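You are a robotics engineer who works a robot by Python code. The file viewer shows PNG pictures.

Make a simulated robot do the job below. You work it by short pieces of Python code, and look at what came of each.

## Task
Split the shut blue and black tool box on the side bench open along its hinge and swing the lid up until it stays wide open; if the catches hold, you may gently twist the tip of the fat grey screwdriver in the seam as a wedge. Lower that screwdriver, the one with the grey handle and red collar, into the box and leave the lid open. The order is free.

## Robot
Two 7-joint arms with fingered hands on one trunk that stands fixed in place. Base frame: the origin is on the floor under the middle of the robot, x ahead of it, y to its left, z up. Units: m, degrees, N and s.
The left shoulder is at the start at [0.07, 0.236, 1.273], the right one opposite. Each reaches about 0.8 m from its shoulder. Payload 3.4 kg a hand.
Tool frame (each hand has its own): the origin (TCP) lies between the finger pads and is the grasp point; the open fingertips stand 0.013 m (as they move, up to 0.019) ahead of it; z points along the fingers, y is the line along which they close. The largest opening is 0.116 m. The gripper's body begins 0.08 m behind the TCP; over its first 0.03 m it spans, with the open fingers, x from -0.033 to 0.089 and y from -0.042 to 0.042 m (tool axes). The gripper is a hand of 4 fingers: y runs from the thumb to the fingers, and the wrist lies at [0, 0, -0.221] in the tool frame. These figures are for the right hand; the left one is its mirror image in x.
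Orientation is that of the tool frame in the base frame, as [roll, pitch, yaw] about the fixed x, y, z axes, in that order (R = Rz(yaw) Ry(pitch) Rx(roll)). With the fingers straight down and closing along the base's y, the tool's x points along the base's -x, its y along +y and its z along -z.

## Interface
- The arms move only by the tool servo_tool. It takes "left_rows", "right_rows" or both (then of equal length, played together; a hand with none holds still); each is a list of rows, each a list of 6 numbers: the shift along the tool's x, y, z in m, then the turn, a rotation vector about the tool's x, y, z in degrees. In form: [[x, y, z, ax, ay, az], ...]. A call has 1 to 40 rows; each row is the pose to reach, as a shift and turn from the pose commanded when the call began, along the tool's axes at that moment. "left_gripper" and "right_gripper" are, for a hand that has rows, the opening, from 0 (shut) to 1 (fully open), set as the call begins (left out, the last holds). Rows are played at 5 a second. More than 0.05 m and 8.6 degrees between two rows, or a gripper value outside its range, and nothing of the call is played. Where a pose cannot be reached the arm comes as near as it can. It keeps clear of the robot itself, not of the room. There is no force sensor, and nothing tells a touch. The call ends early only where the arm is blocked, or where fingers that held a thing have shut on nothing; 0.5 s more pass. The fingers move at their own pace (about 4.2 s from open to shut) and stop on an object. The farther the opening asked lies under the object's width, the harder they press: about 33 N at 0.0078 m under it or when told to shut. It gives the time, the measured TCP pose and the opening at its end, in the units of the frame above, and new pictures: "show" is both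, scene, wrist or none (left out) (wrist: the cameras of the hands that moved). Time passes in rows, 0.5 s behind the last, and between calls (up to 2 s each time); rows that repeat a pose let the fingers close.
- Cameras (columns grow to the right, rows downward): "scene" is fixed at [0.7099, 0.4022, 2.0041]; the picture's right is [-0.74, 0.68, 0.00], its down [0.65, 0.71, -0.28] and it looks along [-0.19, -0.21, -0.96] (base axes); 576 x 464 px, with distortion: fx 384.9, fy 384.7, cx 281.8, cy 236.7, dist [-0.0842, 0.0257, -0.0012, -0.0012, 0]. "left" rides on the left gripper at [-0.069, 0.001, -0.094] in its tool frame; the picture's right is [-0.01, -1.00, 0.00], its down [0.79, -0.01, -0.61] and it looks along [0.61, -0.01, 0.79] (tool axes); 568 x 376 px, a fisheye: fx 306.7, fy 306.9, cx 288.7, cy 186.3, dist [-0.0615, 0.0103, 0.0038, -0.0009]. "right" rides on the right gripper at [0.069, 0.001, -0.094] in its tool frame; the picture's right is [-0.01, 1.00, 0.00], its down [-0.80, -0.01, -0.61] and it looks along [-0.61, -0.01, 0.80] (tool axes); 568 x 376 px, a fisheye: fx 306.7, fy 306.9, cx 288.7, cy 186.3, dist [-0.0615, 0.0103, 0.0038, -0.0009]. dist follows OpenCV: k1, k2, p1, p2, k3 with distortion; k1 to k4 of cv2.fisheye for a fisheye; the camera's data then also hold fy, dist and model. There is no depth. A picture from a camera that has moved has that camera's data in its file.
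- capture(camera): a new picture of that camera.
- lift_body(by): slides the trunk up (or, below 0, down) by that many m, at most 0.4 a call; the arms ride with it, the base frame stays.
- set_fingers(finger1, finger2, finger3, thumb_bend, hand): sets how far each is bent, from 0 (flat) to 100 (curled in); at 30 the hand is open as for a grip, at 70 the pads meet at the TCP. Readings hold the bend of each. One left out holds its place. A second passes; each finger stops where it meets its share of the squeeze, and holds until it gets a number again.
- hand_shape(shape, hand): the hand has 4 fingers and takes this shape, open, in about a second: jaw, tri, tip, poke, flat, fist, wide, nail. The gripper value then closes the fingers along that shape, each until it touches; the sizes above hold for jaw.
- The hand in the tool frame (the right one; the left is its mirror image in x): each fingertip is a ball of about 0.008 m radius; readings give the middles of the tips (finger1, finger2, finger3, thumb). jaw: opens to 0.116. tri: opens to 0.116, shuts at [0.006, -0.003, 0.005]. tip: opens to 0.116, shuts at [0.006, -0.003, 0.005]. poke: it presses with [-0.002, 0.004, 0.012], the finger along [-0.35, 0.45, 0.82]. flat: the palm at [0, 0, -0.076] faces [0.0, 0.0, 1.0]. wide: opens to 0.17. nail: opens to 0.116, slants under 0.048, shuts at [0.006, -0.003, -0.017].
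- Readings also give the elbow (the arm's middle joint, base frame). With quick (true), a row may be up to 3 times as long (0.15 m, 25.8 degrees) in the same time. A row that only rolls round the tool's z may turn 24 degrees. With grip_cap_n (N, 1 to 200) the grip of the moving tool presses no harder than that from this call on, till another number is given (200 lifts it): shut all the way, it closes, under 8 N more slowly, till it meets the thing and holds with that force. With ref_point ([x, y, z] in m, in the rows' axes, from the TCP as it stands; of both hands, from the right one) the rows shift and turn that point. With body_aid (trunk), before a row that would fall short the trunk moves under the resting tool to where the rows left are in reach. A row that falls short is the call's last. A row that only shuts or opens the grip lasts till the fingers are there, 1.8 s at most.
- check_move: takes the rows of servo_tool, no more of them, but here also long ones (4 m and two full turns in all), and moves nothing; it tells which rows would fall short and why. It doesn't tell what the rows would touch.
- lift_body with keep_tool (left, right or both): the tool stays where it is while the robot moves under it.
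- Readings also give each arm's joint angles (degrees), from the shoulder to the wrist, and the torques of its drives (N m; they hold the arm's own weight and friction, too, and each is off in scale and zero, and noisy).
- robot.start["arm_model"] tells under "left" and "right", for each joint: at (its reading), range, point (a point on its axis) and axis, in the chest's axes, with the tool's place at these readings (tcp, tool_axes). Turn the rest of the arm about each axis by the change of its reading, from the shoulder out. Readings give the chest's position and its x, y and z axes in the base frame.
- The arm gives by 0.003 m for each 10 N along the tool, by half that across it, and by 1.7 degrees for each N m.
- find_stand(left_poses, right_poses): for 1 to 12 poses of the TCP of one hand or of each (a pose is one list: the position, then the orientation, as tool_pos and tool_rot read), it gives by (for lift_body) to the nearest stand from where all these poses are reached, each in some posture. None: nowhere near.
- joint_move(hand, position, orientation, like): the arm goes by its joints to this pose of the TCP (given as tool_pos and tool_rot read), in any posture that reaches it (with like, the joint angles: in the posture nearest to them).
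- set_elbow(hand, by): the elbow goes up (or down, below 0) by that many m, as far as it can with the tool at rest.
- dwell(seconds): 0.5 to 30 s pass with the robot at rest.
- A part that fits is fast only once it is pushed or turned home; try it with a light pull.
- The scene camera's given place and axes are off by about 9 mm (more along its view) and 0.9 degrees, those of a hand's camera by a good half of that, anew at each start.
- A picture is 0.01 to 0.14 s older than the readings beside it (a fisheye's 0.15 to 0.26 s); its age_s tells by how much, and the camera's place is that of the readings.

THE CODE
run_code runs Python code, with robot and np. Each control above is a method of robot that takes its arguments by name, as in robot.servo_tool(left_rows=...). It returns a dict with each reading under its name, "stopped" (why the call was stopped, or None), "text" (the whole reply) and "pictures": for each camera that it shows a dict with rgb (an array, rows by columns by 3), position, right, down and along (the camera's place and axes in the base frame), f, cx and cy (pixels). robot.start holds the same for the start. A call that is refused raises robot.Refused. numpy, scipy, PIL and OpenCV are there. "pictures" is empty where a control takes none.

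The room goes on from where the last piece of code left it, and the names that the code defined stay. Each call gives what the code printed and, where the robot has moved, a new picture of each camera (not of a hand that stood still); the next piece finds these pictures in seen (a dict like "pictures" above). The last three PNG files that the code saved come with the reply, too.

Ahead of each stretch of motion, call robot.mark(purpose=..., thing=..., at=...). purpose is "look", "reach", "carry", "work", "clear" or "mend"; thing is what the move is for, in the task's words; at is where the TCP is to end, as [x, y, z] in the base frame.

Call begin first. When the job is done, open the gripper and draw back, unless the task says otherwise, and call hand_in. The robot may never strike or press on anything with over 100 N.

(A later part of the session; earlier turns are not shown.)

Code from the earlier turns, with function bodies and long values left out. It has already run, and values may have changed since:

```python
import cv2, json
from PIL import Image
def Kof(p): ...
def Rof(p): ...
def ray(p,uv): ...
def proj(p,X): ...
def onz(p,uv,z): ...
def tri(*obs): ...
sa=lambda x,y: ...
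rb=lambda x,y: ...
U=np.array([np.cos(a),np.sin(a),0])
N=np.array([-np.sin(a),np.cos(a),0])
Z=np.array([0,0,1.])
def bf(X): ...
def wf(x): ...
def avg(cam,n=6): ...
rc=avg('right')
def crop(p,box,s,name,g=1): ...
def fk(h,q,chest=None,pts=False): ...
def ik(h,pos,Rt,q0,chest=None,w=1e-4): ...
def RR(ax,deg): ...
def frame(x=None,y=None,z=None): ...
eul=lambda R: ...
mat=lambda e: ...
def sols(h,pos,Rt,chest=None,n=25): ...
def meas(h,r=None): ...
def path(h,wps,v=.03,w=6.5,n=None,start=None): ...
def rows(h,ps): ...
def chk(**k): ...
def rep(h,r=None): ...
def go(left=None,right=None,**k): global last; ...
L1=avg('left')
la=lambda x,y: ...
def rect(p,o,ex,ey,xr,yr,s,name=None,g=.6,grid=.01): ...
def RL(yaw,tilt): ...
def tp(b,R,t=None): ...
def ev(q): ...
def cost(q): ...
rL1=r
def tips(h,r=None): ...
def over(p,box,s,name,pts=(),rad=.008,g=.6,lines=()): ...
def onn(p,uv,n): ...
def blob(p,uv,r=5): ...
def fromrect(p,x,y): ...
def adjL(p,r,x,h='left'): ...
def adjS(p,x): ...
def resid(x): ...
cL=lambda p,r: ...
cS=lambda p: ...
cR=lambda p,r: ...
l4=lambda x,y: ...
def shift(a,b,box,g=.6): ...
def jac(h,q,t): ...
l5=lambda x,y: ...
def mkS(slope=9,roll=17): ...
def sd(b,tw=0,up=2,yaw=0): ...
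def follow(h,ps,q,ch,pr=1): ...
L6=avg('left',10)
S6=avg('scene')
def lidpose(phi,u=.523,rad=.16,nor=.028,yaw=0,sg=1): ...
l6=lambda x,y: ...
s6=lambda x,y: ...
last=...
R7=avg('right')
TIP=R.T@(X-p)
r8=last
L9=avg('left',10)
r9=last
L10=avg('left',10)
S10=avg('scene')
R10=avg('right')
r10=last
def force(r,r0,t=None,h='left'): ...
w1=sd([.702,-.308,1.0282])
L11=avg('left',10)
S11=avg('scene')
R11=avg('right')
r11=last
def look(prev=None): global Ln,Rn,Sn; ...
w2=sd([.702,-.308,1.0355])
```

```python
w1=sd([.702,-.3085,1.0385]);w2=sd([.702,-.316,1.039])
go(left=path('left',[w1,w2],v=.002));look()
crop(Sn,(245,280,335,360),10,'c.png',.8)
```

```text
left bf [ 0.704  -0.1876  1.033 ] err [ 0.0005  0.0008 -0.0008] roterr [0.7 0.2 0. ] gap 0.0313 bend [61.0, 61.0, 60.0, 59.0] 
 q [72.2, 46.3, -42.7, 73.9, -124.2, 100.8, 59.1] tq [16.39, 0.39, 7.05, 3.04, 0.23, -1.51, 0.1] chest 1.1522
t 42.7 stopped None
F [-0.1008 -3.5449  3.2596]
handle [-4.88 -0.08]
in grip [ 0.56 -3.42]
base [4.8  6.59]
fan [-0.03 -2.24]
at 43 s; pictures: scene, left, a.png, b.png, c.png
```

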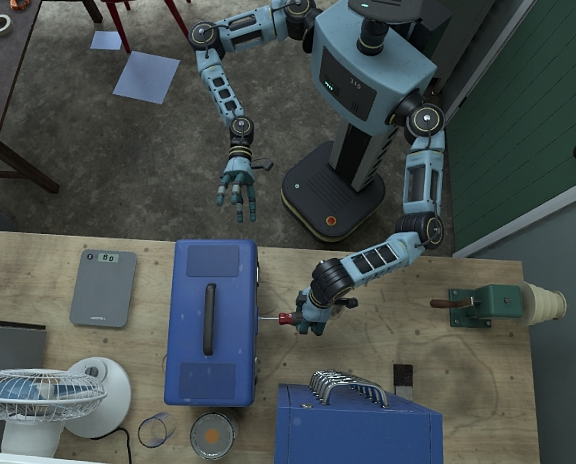

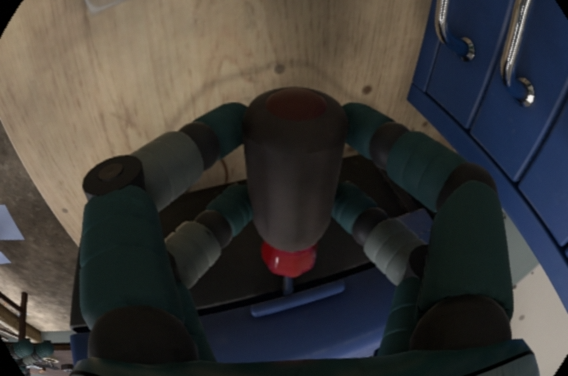

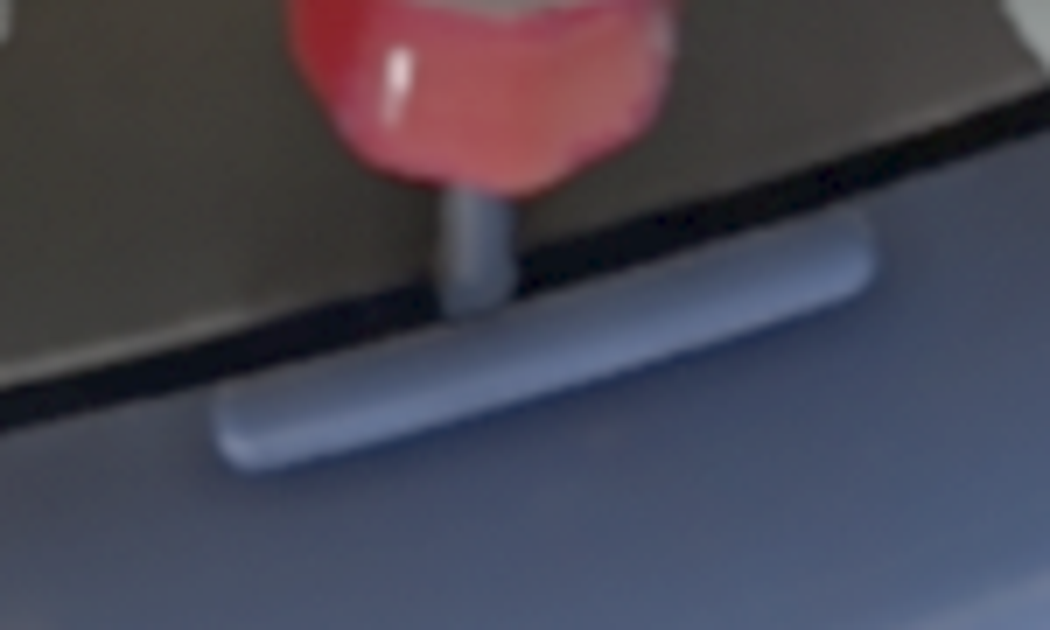

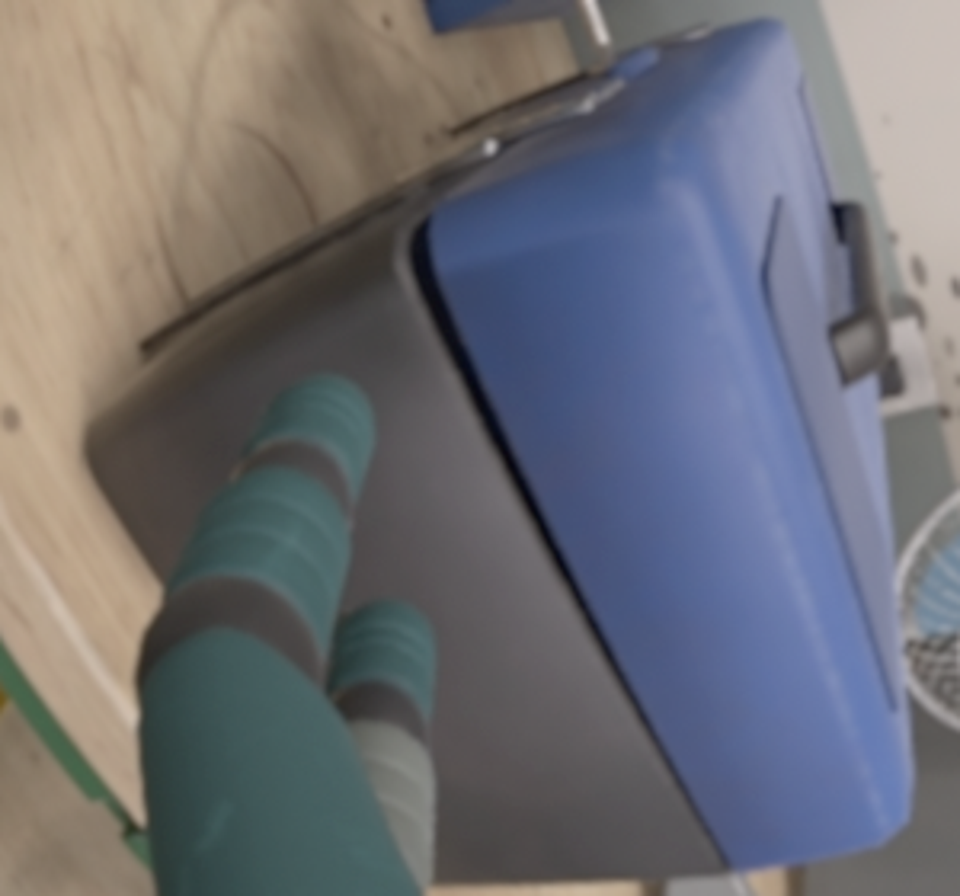

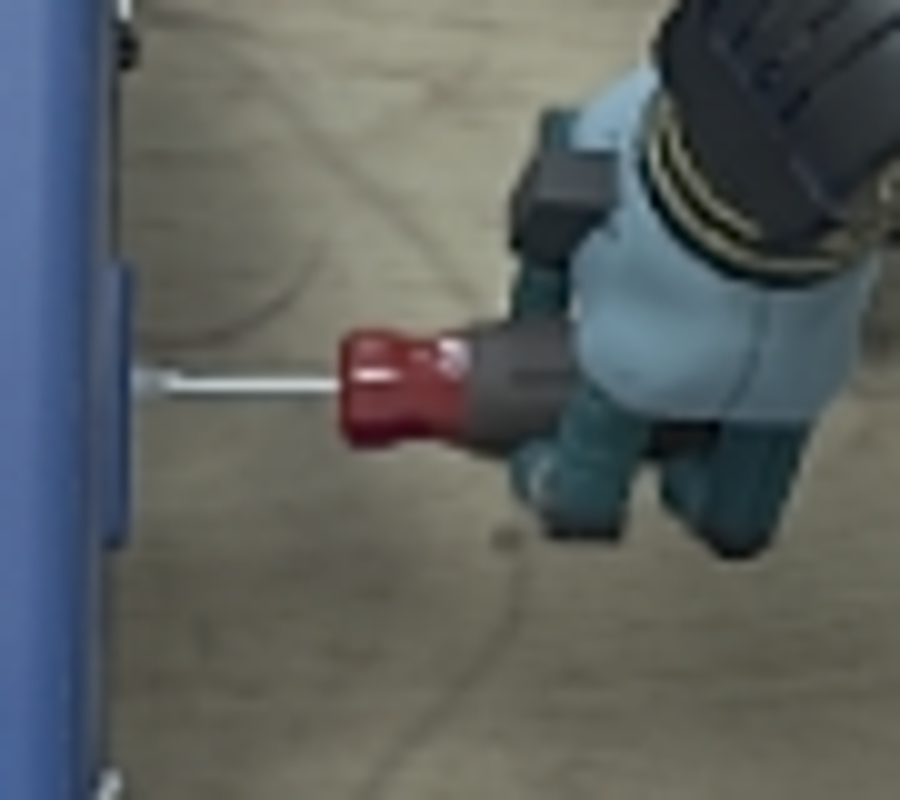

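```python
R13,S13,L13,r13=Rn,Sn,Ln,last
w2=sd([.702,-.3158,1.052])
robot.mark(purpose='work',thing='the lid of the tool box, eased up with the screwdriver tip',at=w2[0].tolist())
go(left=path('left',[w2],v=.003));look()
print('base since',shift(R13,Rn,(50,100,95,150)))
crop(Sn,(235,280,325,360),10,'c.png',.8)
```

```text
left bf [ 0.7039 -0.1888  1.0456] err [ 0.0005 -0.0005 -0.0012] roterr [ 0.5  0.2 -0.1] gap 0.0313 bend [61.0, 61.0, 60.0, 59.0] 
 q [74.0, 45.9, -42.6, 73.1, -124.1, 102.1, 58.6] tq [15.8, 1.04, 6.41, 2.34, -0.01, -0.83, 0.07] chest 1.1522
t 44.2 stopped None
F [-0.1634 -1.2202  1.9796]
handle [-7.35 -0.33]
in grip [ 0.47 -2.83]
base [4.99 6.62]
fan [ 0.07 -2.49]
base since [ 0.2  -0.04]
at 44 s; pictures: scene, left, a.png, b.png, c.png
```

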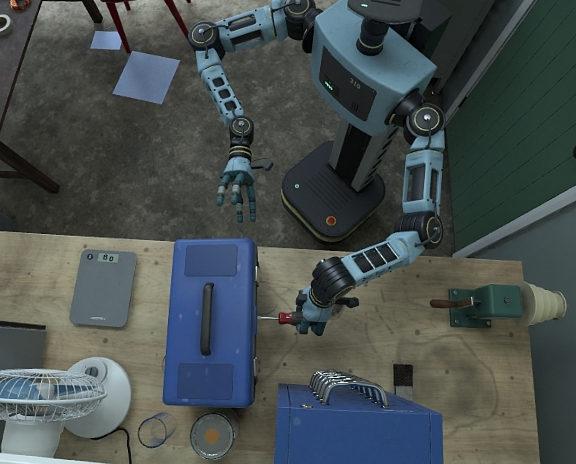

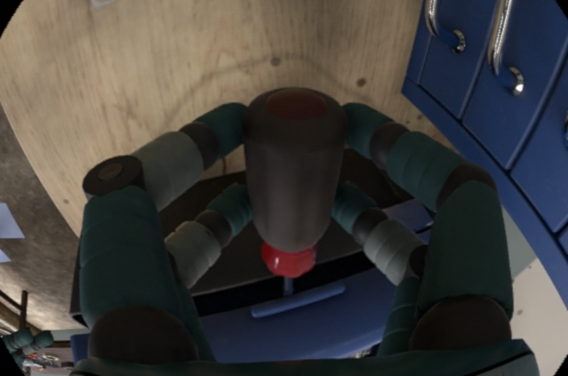

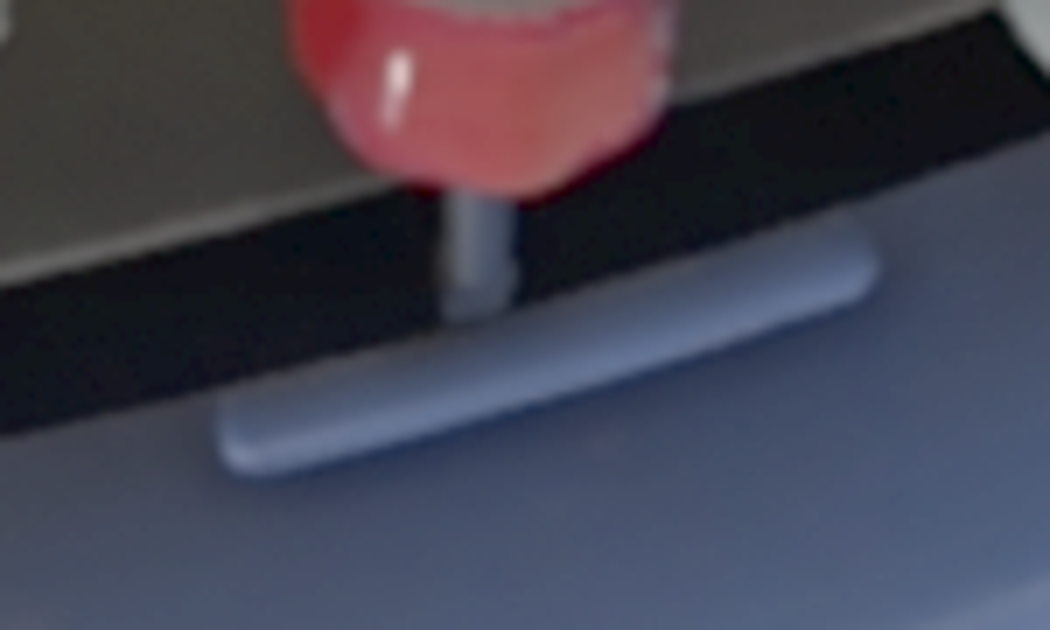

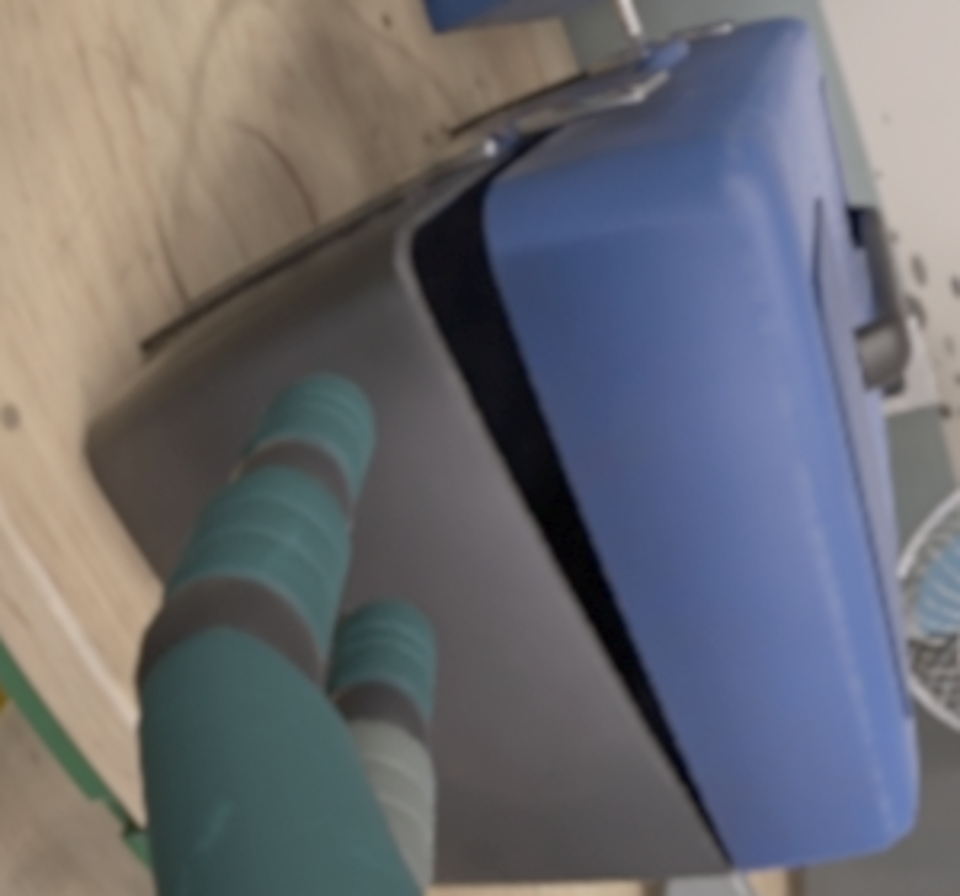

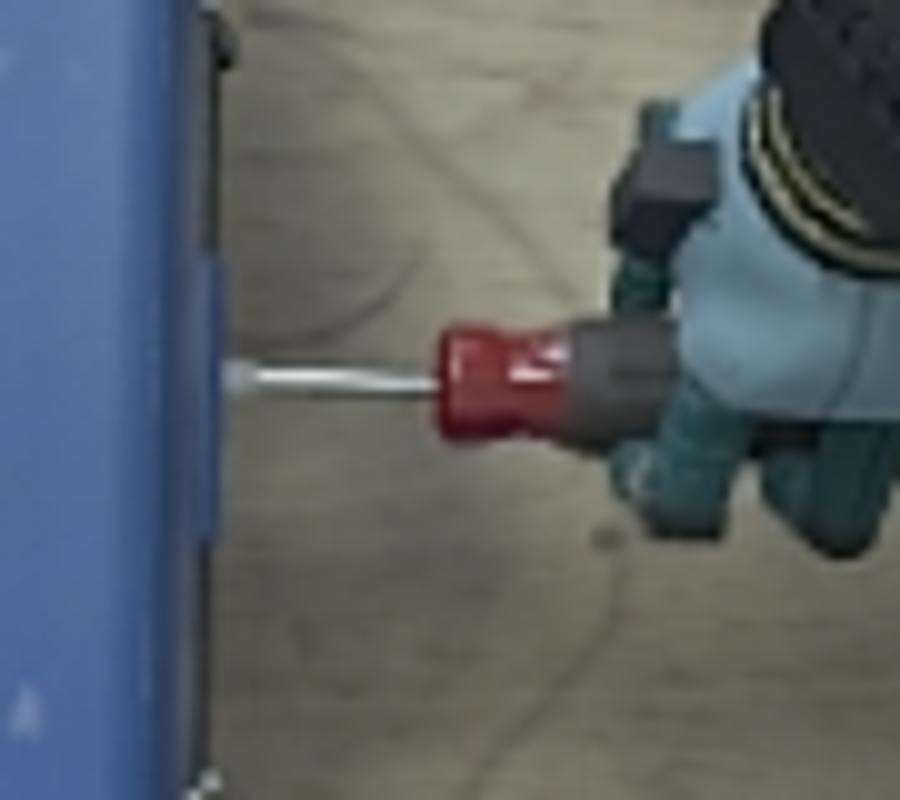

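```python
R14,S14,L14,r14=Rn,Sn,Ln,last
CR=cR(R14,r14);CS=cS(S14)
rr=lambda x,y:(30+x/3.2-.5,y/3.2-.5)
for n,a_ in(('rear seam',(733,868)),('seam',(600,620)),('seam',(500,440)),('seam',(420,300)),('front seam',(470,180))):print(n,bf(onz(CR,rr(*a_),1.0245)))
for n,uv,z in(('near edge',(214,238.5),1.07),('near edge',(185,239),1.06),('near edge',(240,238),1.08),('back',(172,260),1.06),('back',(164,390),1.06),('front base',(256.5,300),1.024),('front base',(255.5,345),1.024)):print(n,bf(onz(CS,uv,z)))
rect(CR,U*.511,-N,Z,(.28,.56),(.98,1.14),4000,'a.png',.7)
over(CR,(60,90,520,260),2.5,'b.png',tips('right'))
over(CS,(160,180,280,290),8,'c.png',tips('right'),g=.8)
```

```text
rear seam [ 0.514  -0.5055  1.0245]
seam [ 0.5189 -0.4158  1.0245]
seam [ 0.5162 -0.365   1.0245]
seam [ 0.5114 -0.3301  1.0245]
front seam [ 0.5564 -0.3163  1.0245]
near edge [ 0.5134 -0.4242  1.07  ]
near edge [ 0.5139 -0.5005  1.06  ]
near edge [ 0.5131 -0.3574  1.08  ]
back [ 0.5699 -0.5282  1.06  ]
back [ 0.88   -0.5167  1.06  ]
front base [ 0.6592 -0.3131  1.024 ]
front base [ 0.7701 -0.3108  1.024 ]
at 44 s; pictures: a.png, b.png, c.png
```

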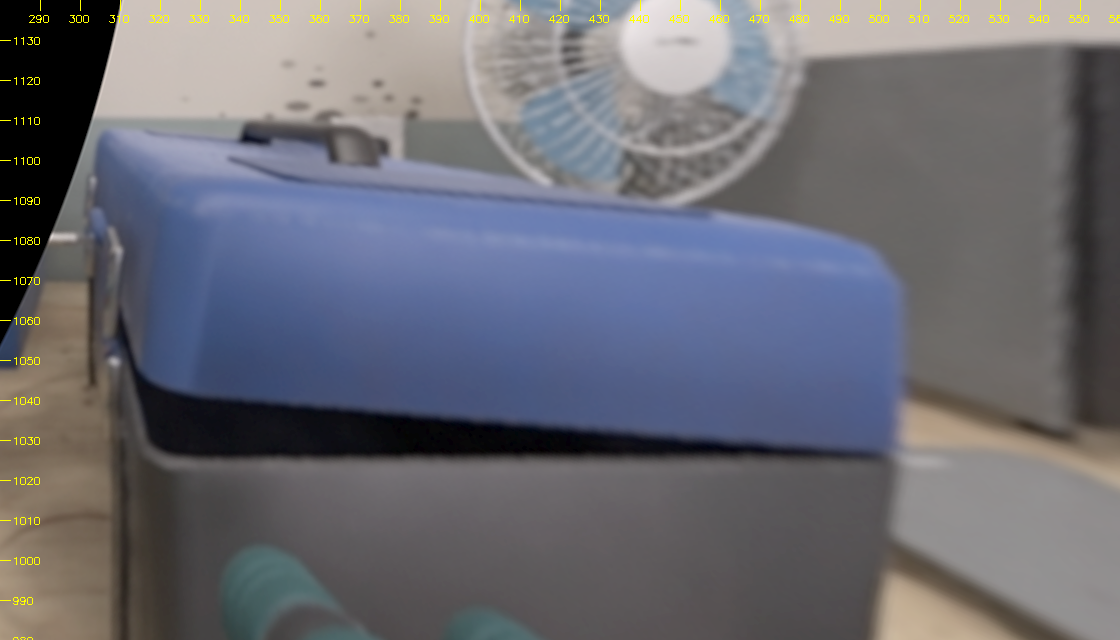

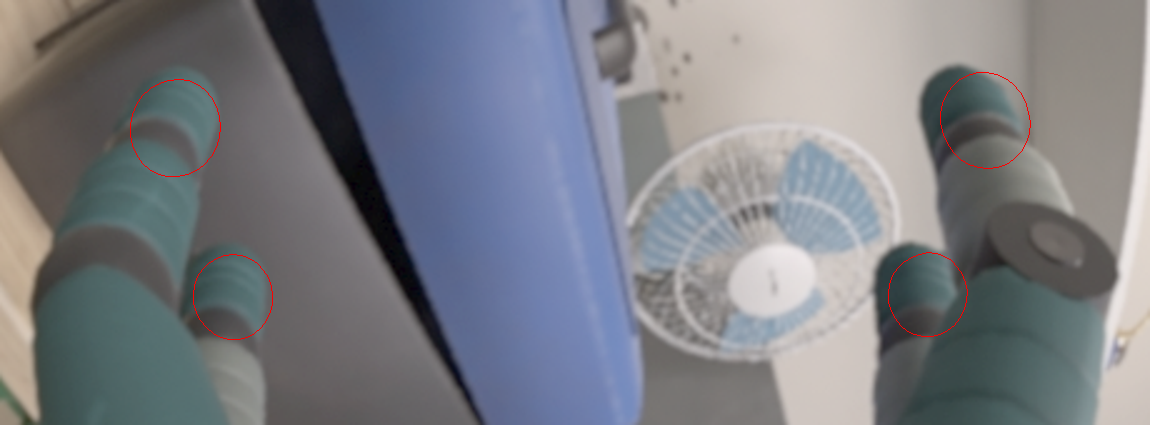

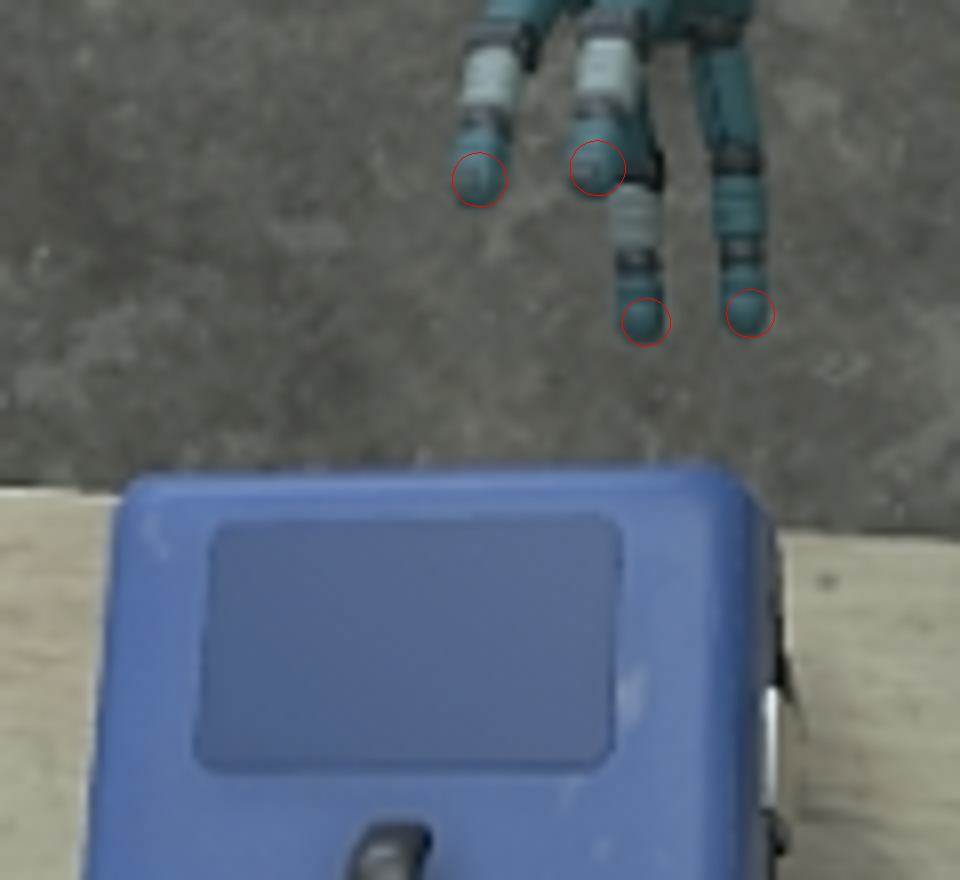

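```python
HN,HZ=-.525,1.0255
def tiparc(f): 
    f0=np.radians(5);f=np.radians(f);return sd([.702,-.3158-.21*(np.cos(f0)-np.cos(f)),1.052+.21*(np.sin(f)-np.sin(f0))])
pL=path('left',[tiparc(f) for f in(8,11,13.5,16)],v=.005)
wR=lidpose(16,u=.488,rad=.163,nor=.029)
pR=path('right',[wR],n=len(pL))
robot.mark(purpose='work',thing='the lid of the tool box, raised for the right hand',at=pL[-1][0].tolist())
go(left=pL,right=pR,right_gripper=.63)
Rn=avg('right');Sn=avg('scene');Ln=avg('left');CR=cR(Rn,last)
print(force(last,r8),bf(tips('right')))
im=rect(CR,U*.511,-N,Z,(.28,.56),(.98,1.18),4000,None,.7)
for t in bf(tips('right')): cv2.circle(im,(int((-t[1]-.28)*4000),int((1.18-t[2])*4000)),32,(255,0,0),1)
Image.fromarray(im).save('a.png')
crop(Sn,(160,200,325,360),6,'c.png',.8)
```

```text
left bf [ 0.7042 -0.1952  1.0858] err [ 0.0007  0.0004 -0.0006] roterr [ 0.   0.2 -0.1] gap 0.0311 bend [61.0, 61.0, 60.0, 59.0] 
 q [80.8, 42.5, -43.3, 67.8, -124.8, 105.4, 56.9] tq [15.84, 1.13, 6.07, 2.32, -0.13, -0.74, 0.11] chest 1.1522
right bf [ 0.4889 -0.3767  1.0984] err [ 0.0009 -0.0004  0.0001] roterr [0.  0.1 0. ] gap 0.0731 bend [45.0, 45.0, 45.0, 45.0] 
 q [80.7, 27.3, -88.3, 97.4, -12.4, -22.9, 109.9] tq [13.28, 0.43, 7.27, 0.96, -0.27, -0.09, -0.05] chest 1.1522
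t 47.4 stopped None
[ 0.1895 -0.9908  1.6241] [[ 0.4941 -0.3707  1.1474]
 [ 0.4932 -0.4074  1.1369]
 [ 0.4931 -0.3826  1.0494]
 [ 0.4929 -0.3469  1.061 ]]
at 47 s; pictures: scene, right, left, a.png, c.png
```

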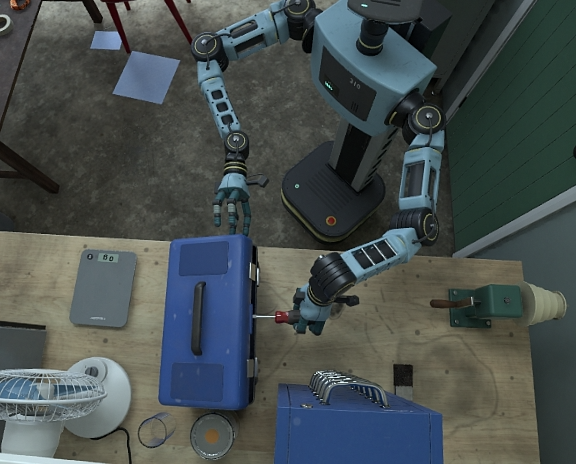

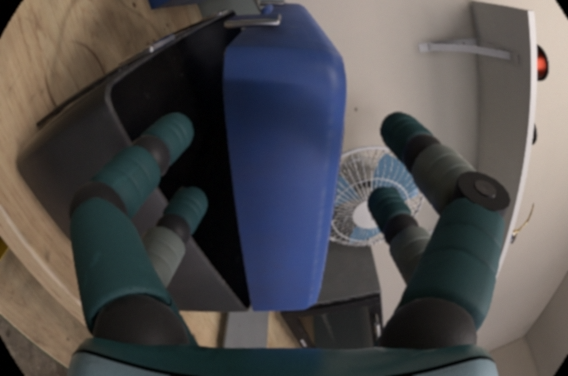

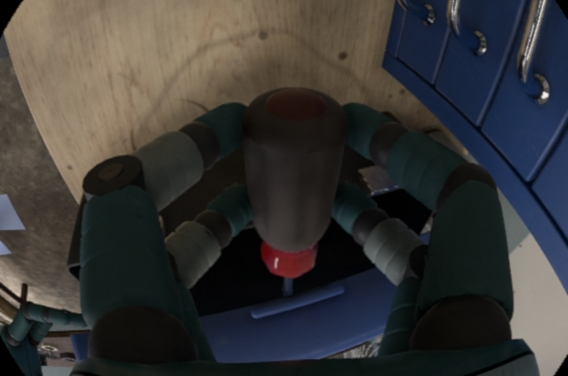

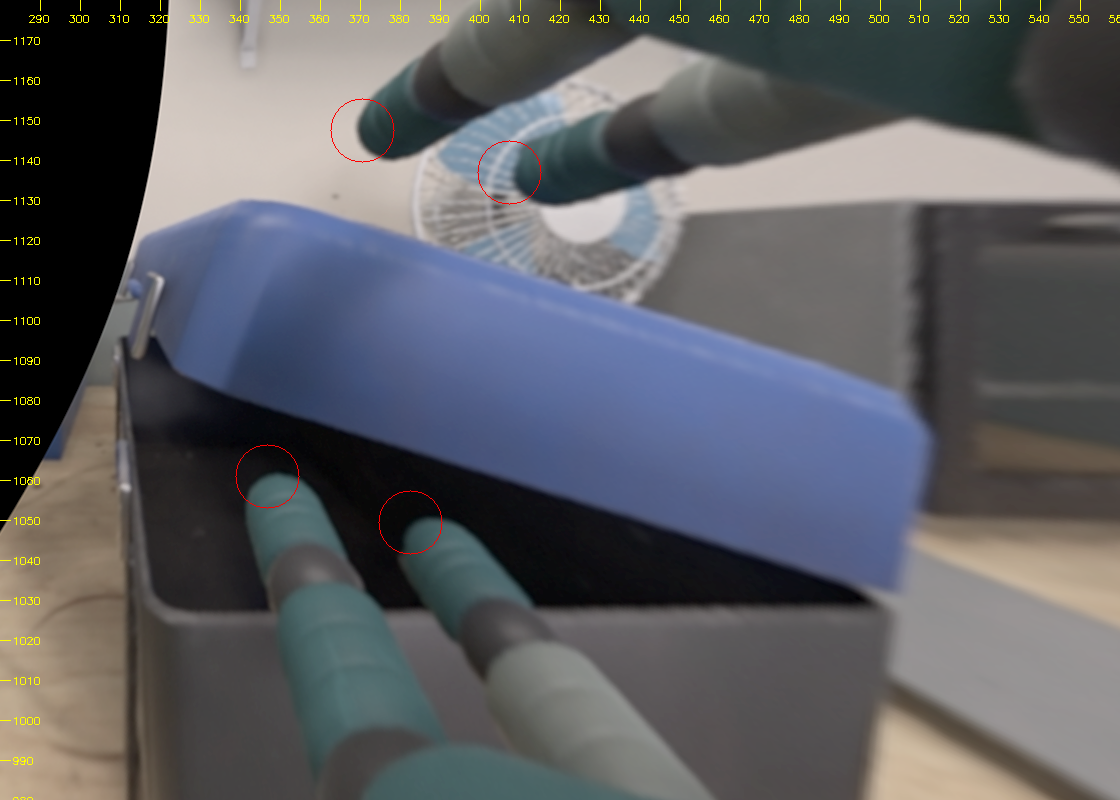

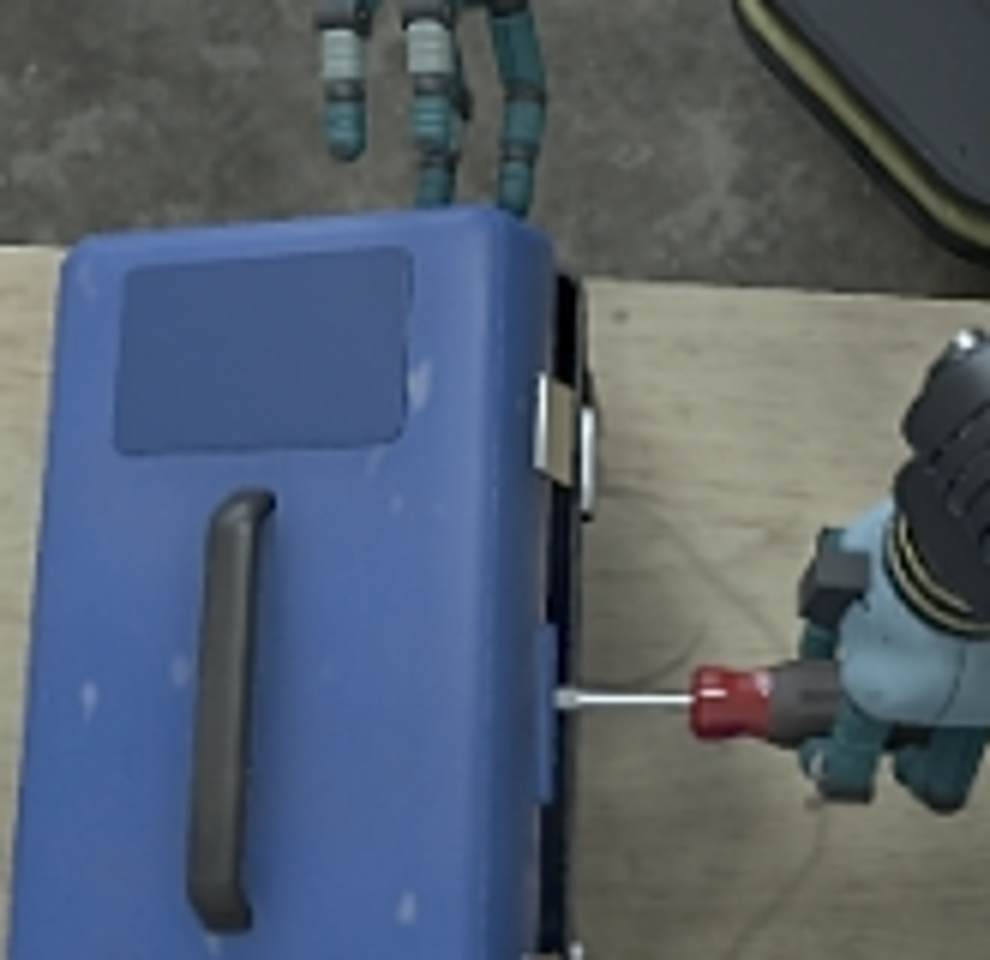

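```python
R15,S15,r15=Rn,Sn,last
crop(S15,(0,330,200,464),5.5,'a.png',.9)
crop(R14,(295,130,435,250),7,'b.png',.9)
crop(rc,(285,265,410,360),8,'c.png',.9)
print(bf(tri((cR(R14,r14),(368.5,204)),(cL(L1,rL1),la(618,942)))[0]))
for z in(1.1,1.15,1.2,1.25):print(z,bf(onz(cS(S15),(107,392),z)))
```

```text
[ 0.827  -0.7428  1.166 ]
1.1 [ 0.8861 -0.6338  1.1   ]
1.15 [ 0.8802 -0.6125  1.15  ]
1.2 [ 0.8743 -0.5912  1.2   ]
1.25 [ 0.8684 -0.5698  1.25  ]
at 47 s; pictures: a.png, b.png, c.png
```

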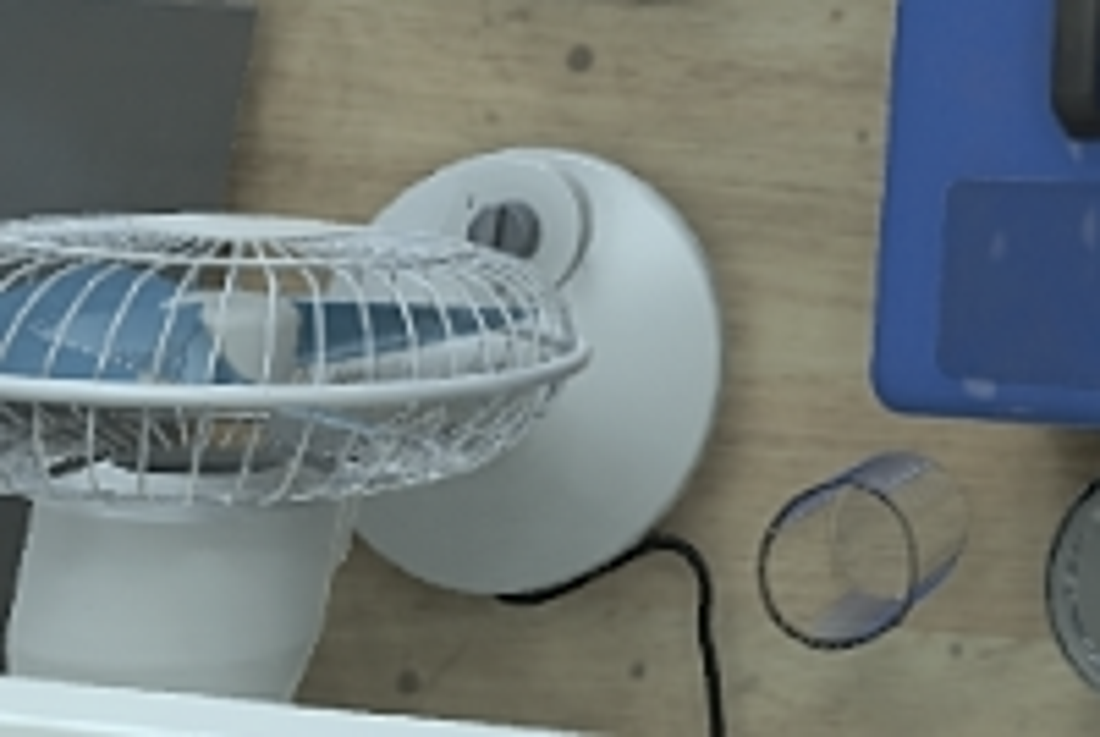

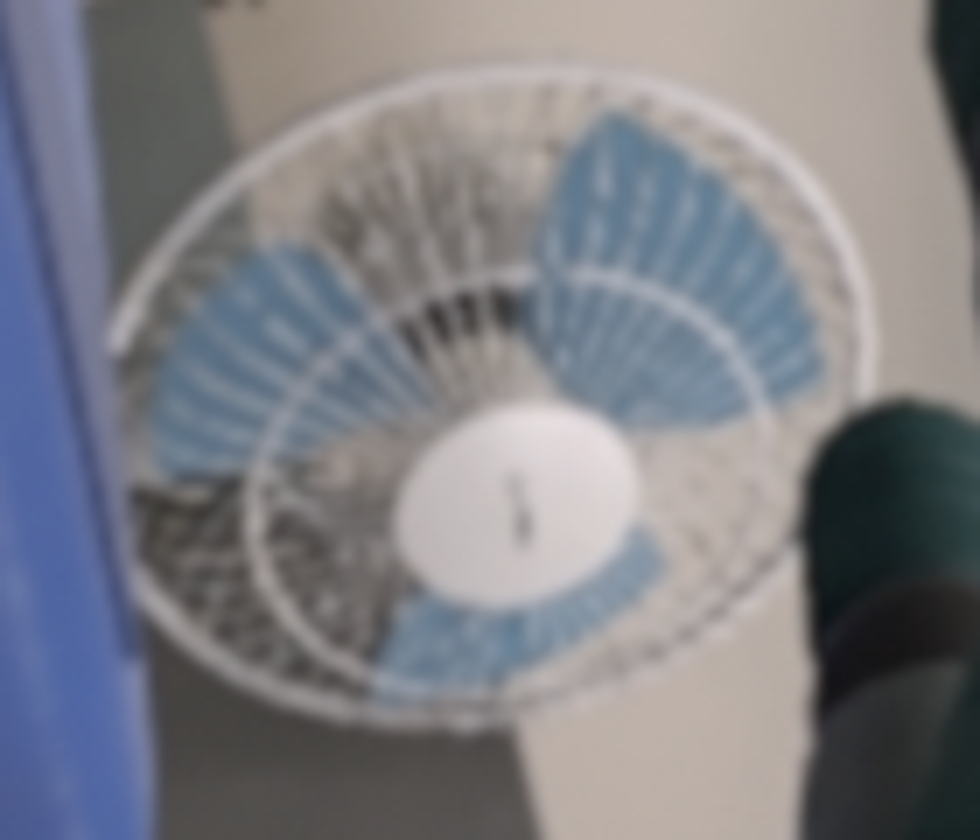

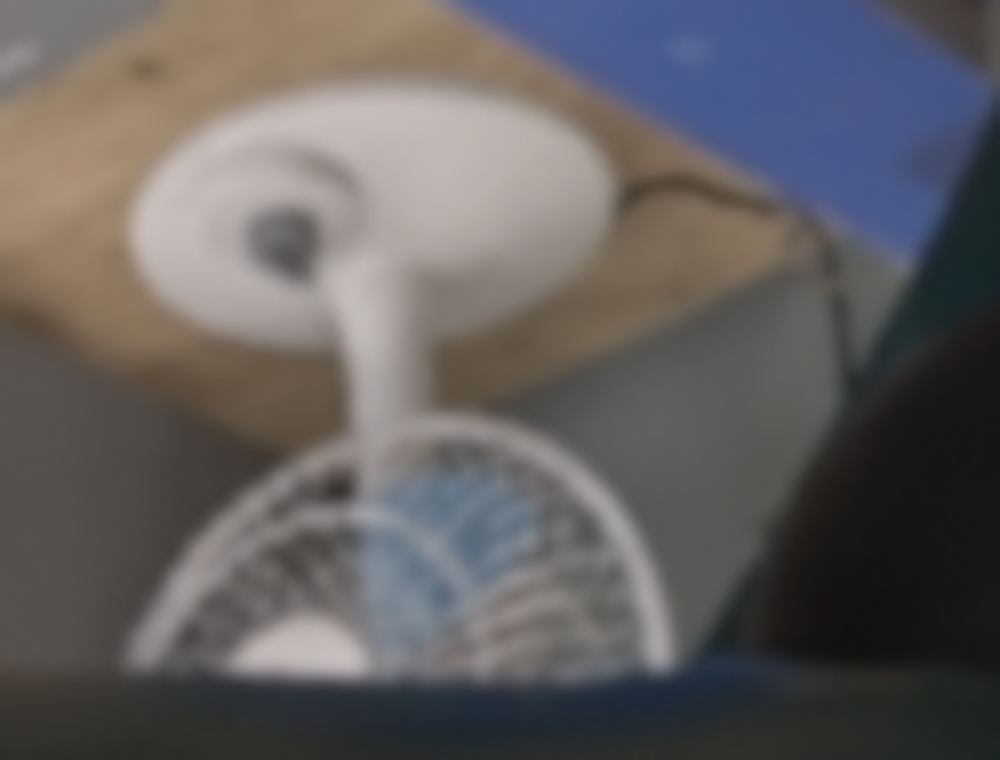

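```python
HN,HZ=-.524,1.026
gR=lidpose(16.3,u=.529,rad=.162,nor=.029)
robot.mark(purpose='reach',thing='the lid of the tool box',at=gR[0].tolist())
go(right=path('right',[gR],v=.01))
go(right=[gR],right_gripper=.36,grip_cap_n=8)
print(last['right_fingertips'],force(last,r8))
Rn=avg('right');Sn=avg('scene');Ln=avg('left');r16=last;R16=Rn;S16=Sn
crop(Rn,(100,0,480,376),2.6,'a.png',.6)
crop(Sn,(160,200,325,360),6,'c.png',.8)
chk(right=[lidpose(f,u=.529,rad=.162,nor=.029) for f in range(20,112,5)])
```

```text
right bf [ 0.53   -0.3773  1.0994] err [ 0.001  -0.0006  0.0001] roterr [0.1 0.3 0.2] gap 0.0731 bend [45.0, 45.0, 45.0, 45.0] 
 q [80.9, 19.1, -87.3, 85.7, -11.6, -19.1, 109.4] tq [14.44, -0.43, 6.97, 0.64, -0.2, -0.09, -0.03] chest 1.1522
t 48.9 stopped None
right bf [ 0.5285 -0.3775  1.1002] err [-0.0005 -0.0009  0.0009] roterr [ 0.1 -0.2 -0.2] gap 0.0441 bend [54.0, 54.0, 56.0, 55.0] 
 q [80.3, 19.0, -86.8, 85.6, -12.3, -19.2, 109.5] tq [13.32, -0.42, 6.7, 0.97, -0.17, 0.03, 0.0] chest 1.1528
t 50.2 stopped None
[[0.0191, 0.0314, 0.0049], [-0.0185, 0.0314, 0.0047], [-0.0184, -0.0285, 0.004], [0.019, -0.0276, 0.0032]] [ 0.1624 -1.1983  2.1949]
right hand would fall short: row 19 (row 19: the arm is stretched; short by 0.008 m and 2.0 degrees; no clear posture reaches the last pose from here; with body_aid the robot looks for a place from which the rows are in reach)
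right fingertips at the last pose, as now bent (base frame): [[0.834, -0.043, 1.176], [0.825, -0.034, 1.14], [0.783, 0.002, 1.16], [0.793, -0.006, 1.196]]
at 50 s; pictures: scene, right, a.png, c.png
```

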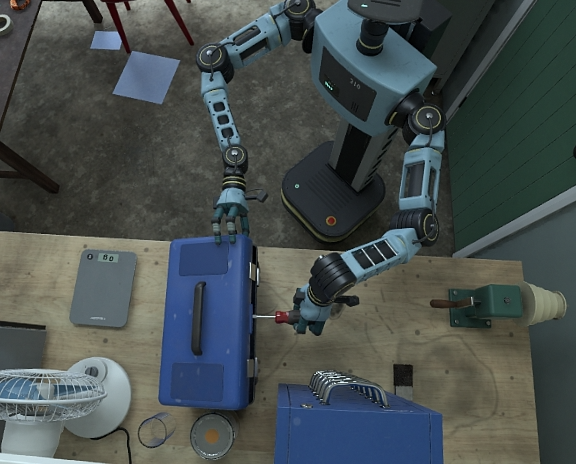

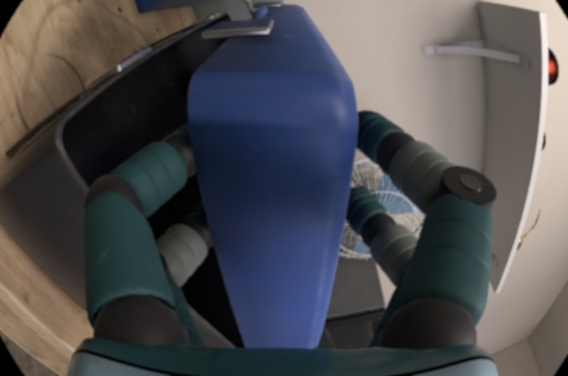

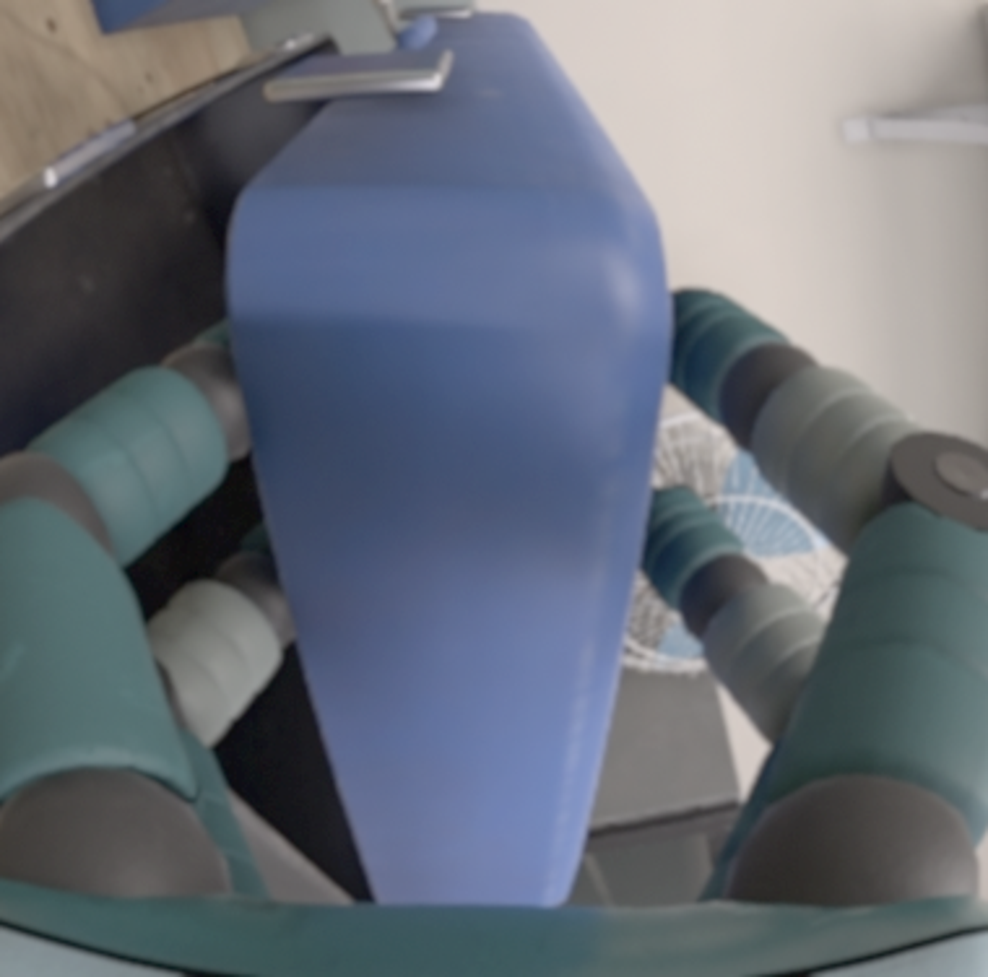

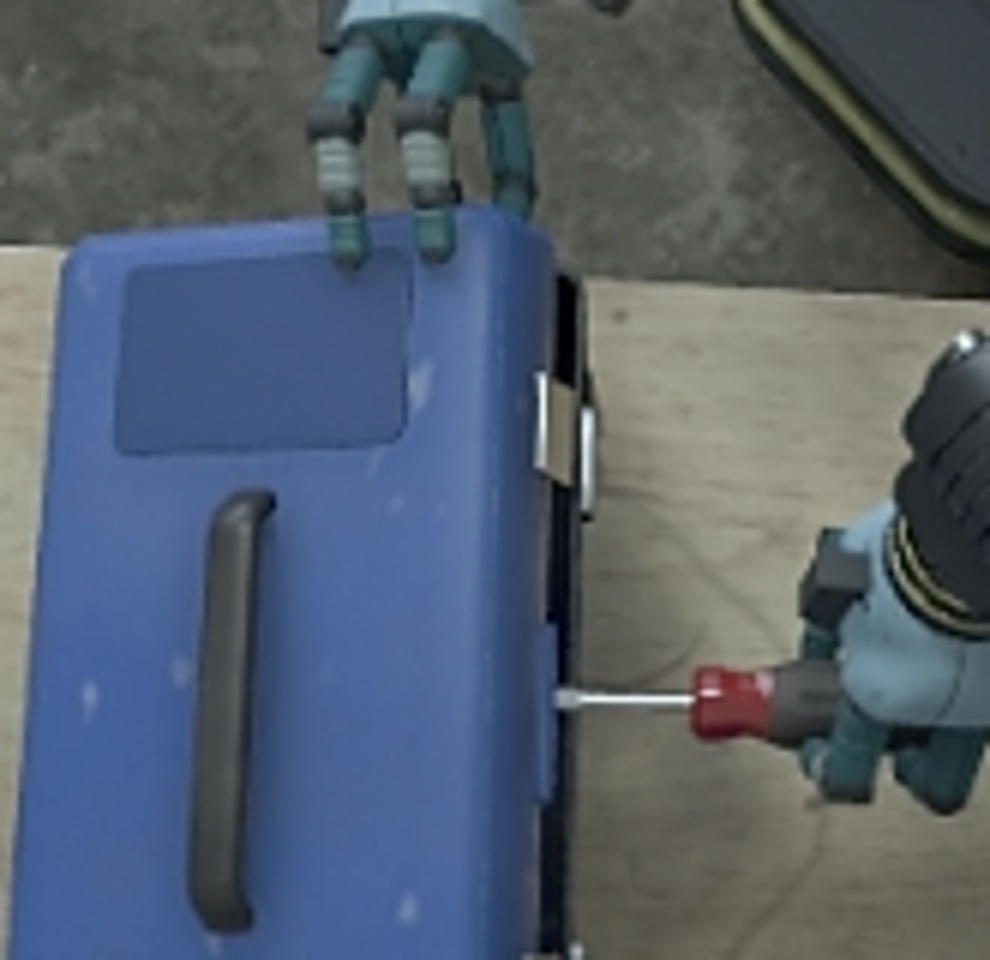

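```python
lp=lambda f,**k:lidpose(f,**{**dict(u=.529,rad=.162,nor=.029),**k})
def ease(n,k=.2):
    t=np.arange(1,n+1)/n;return np.where(t<k,t*t/(2*k),np.where(t>1-k,1-k-(1-t)**2/(2*k),t-k/2))/(1-k)
pR=[lp(16.3+(92-16.3)*s) for s in ease(22)]
robot.mark(purpose='work',thing='the lid of the tool box, swung up',at=pR[-1][0].tolist())
go(right=pR)
print(last['right_fingertips'],force(last,r16,np.zeros(3),'right'))
Rn=avg('right');Sn=avg('scene');Ln=avg('left');r17=last;R17=Rn;S17=Sn;L17=Ln
crop(Sn,(70,190,310,440),4.2,'a.png',.6)
crop(Ln,(0,150,568,376),2,'b.png',.6)
print(shift(L6,Ln,(262,245,318,282)))
```

```text
right bf [ 0.5307 -0.561   1.1872] err [ 0.0017 -0.0024  0.0003] roterr [-0.1  0.3 -0.5] gap 0.0435 bend [54.0, 54.0, 57.0, 55.0] 
 q [105.1, 13.4, -117.3, 46.6, 44.7, 19.7, 163.1] tq [15.92, -0.37, 4.2, -2.08, 0.2, 0.79, 0.01] chest 1.1526
t 55.1 stopped None
[[0.0191, 0.0314, 0.0049], [-0.0185, 0.0314, 0.0047], [-0.0184, -0.0285, 0.004], [0.019, -0.0276, 0.0032]] [-15.3394   1.9763   1.8422]
[ 1.35 -0.37]
at 55 s; pictures: scene, right, a.png, b.png
```

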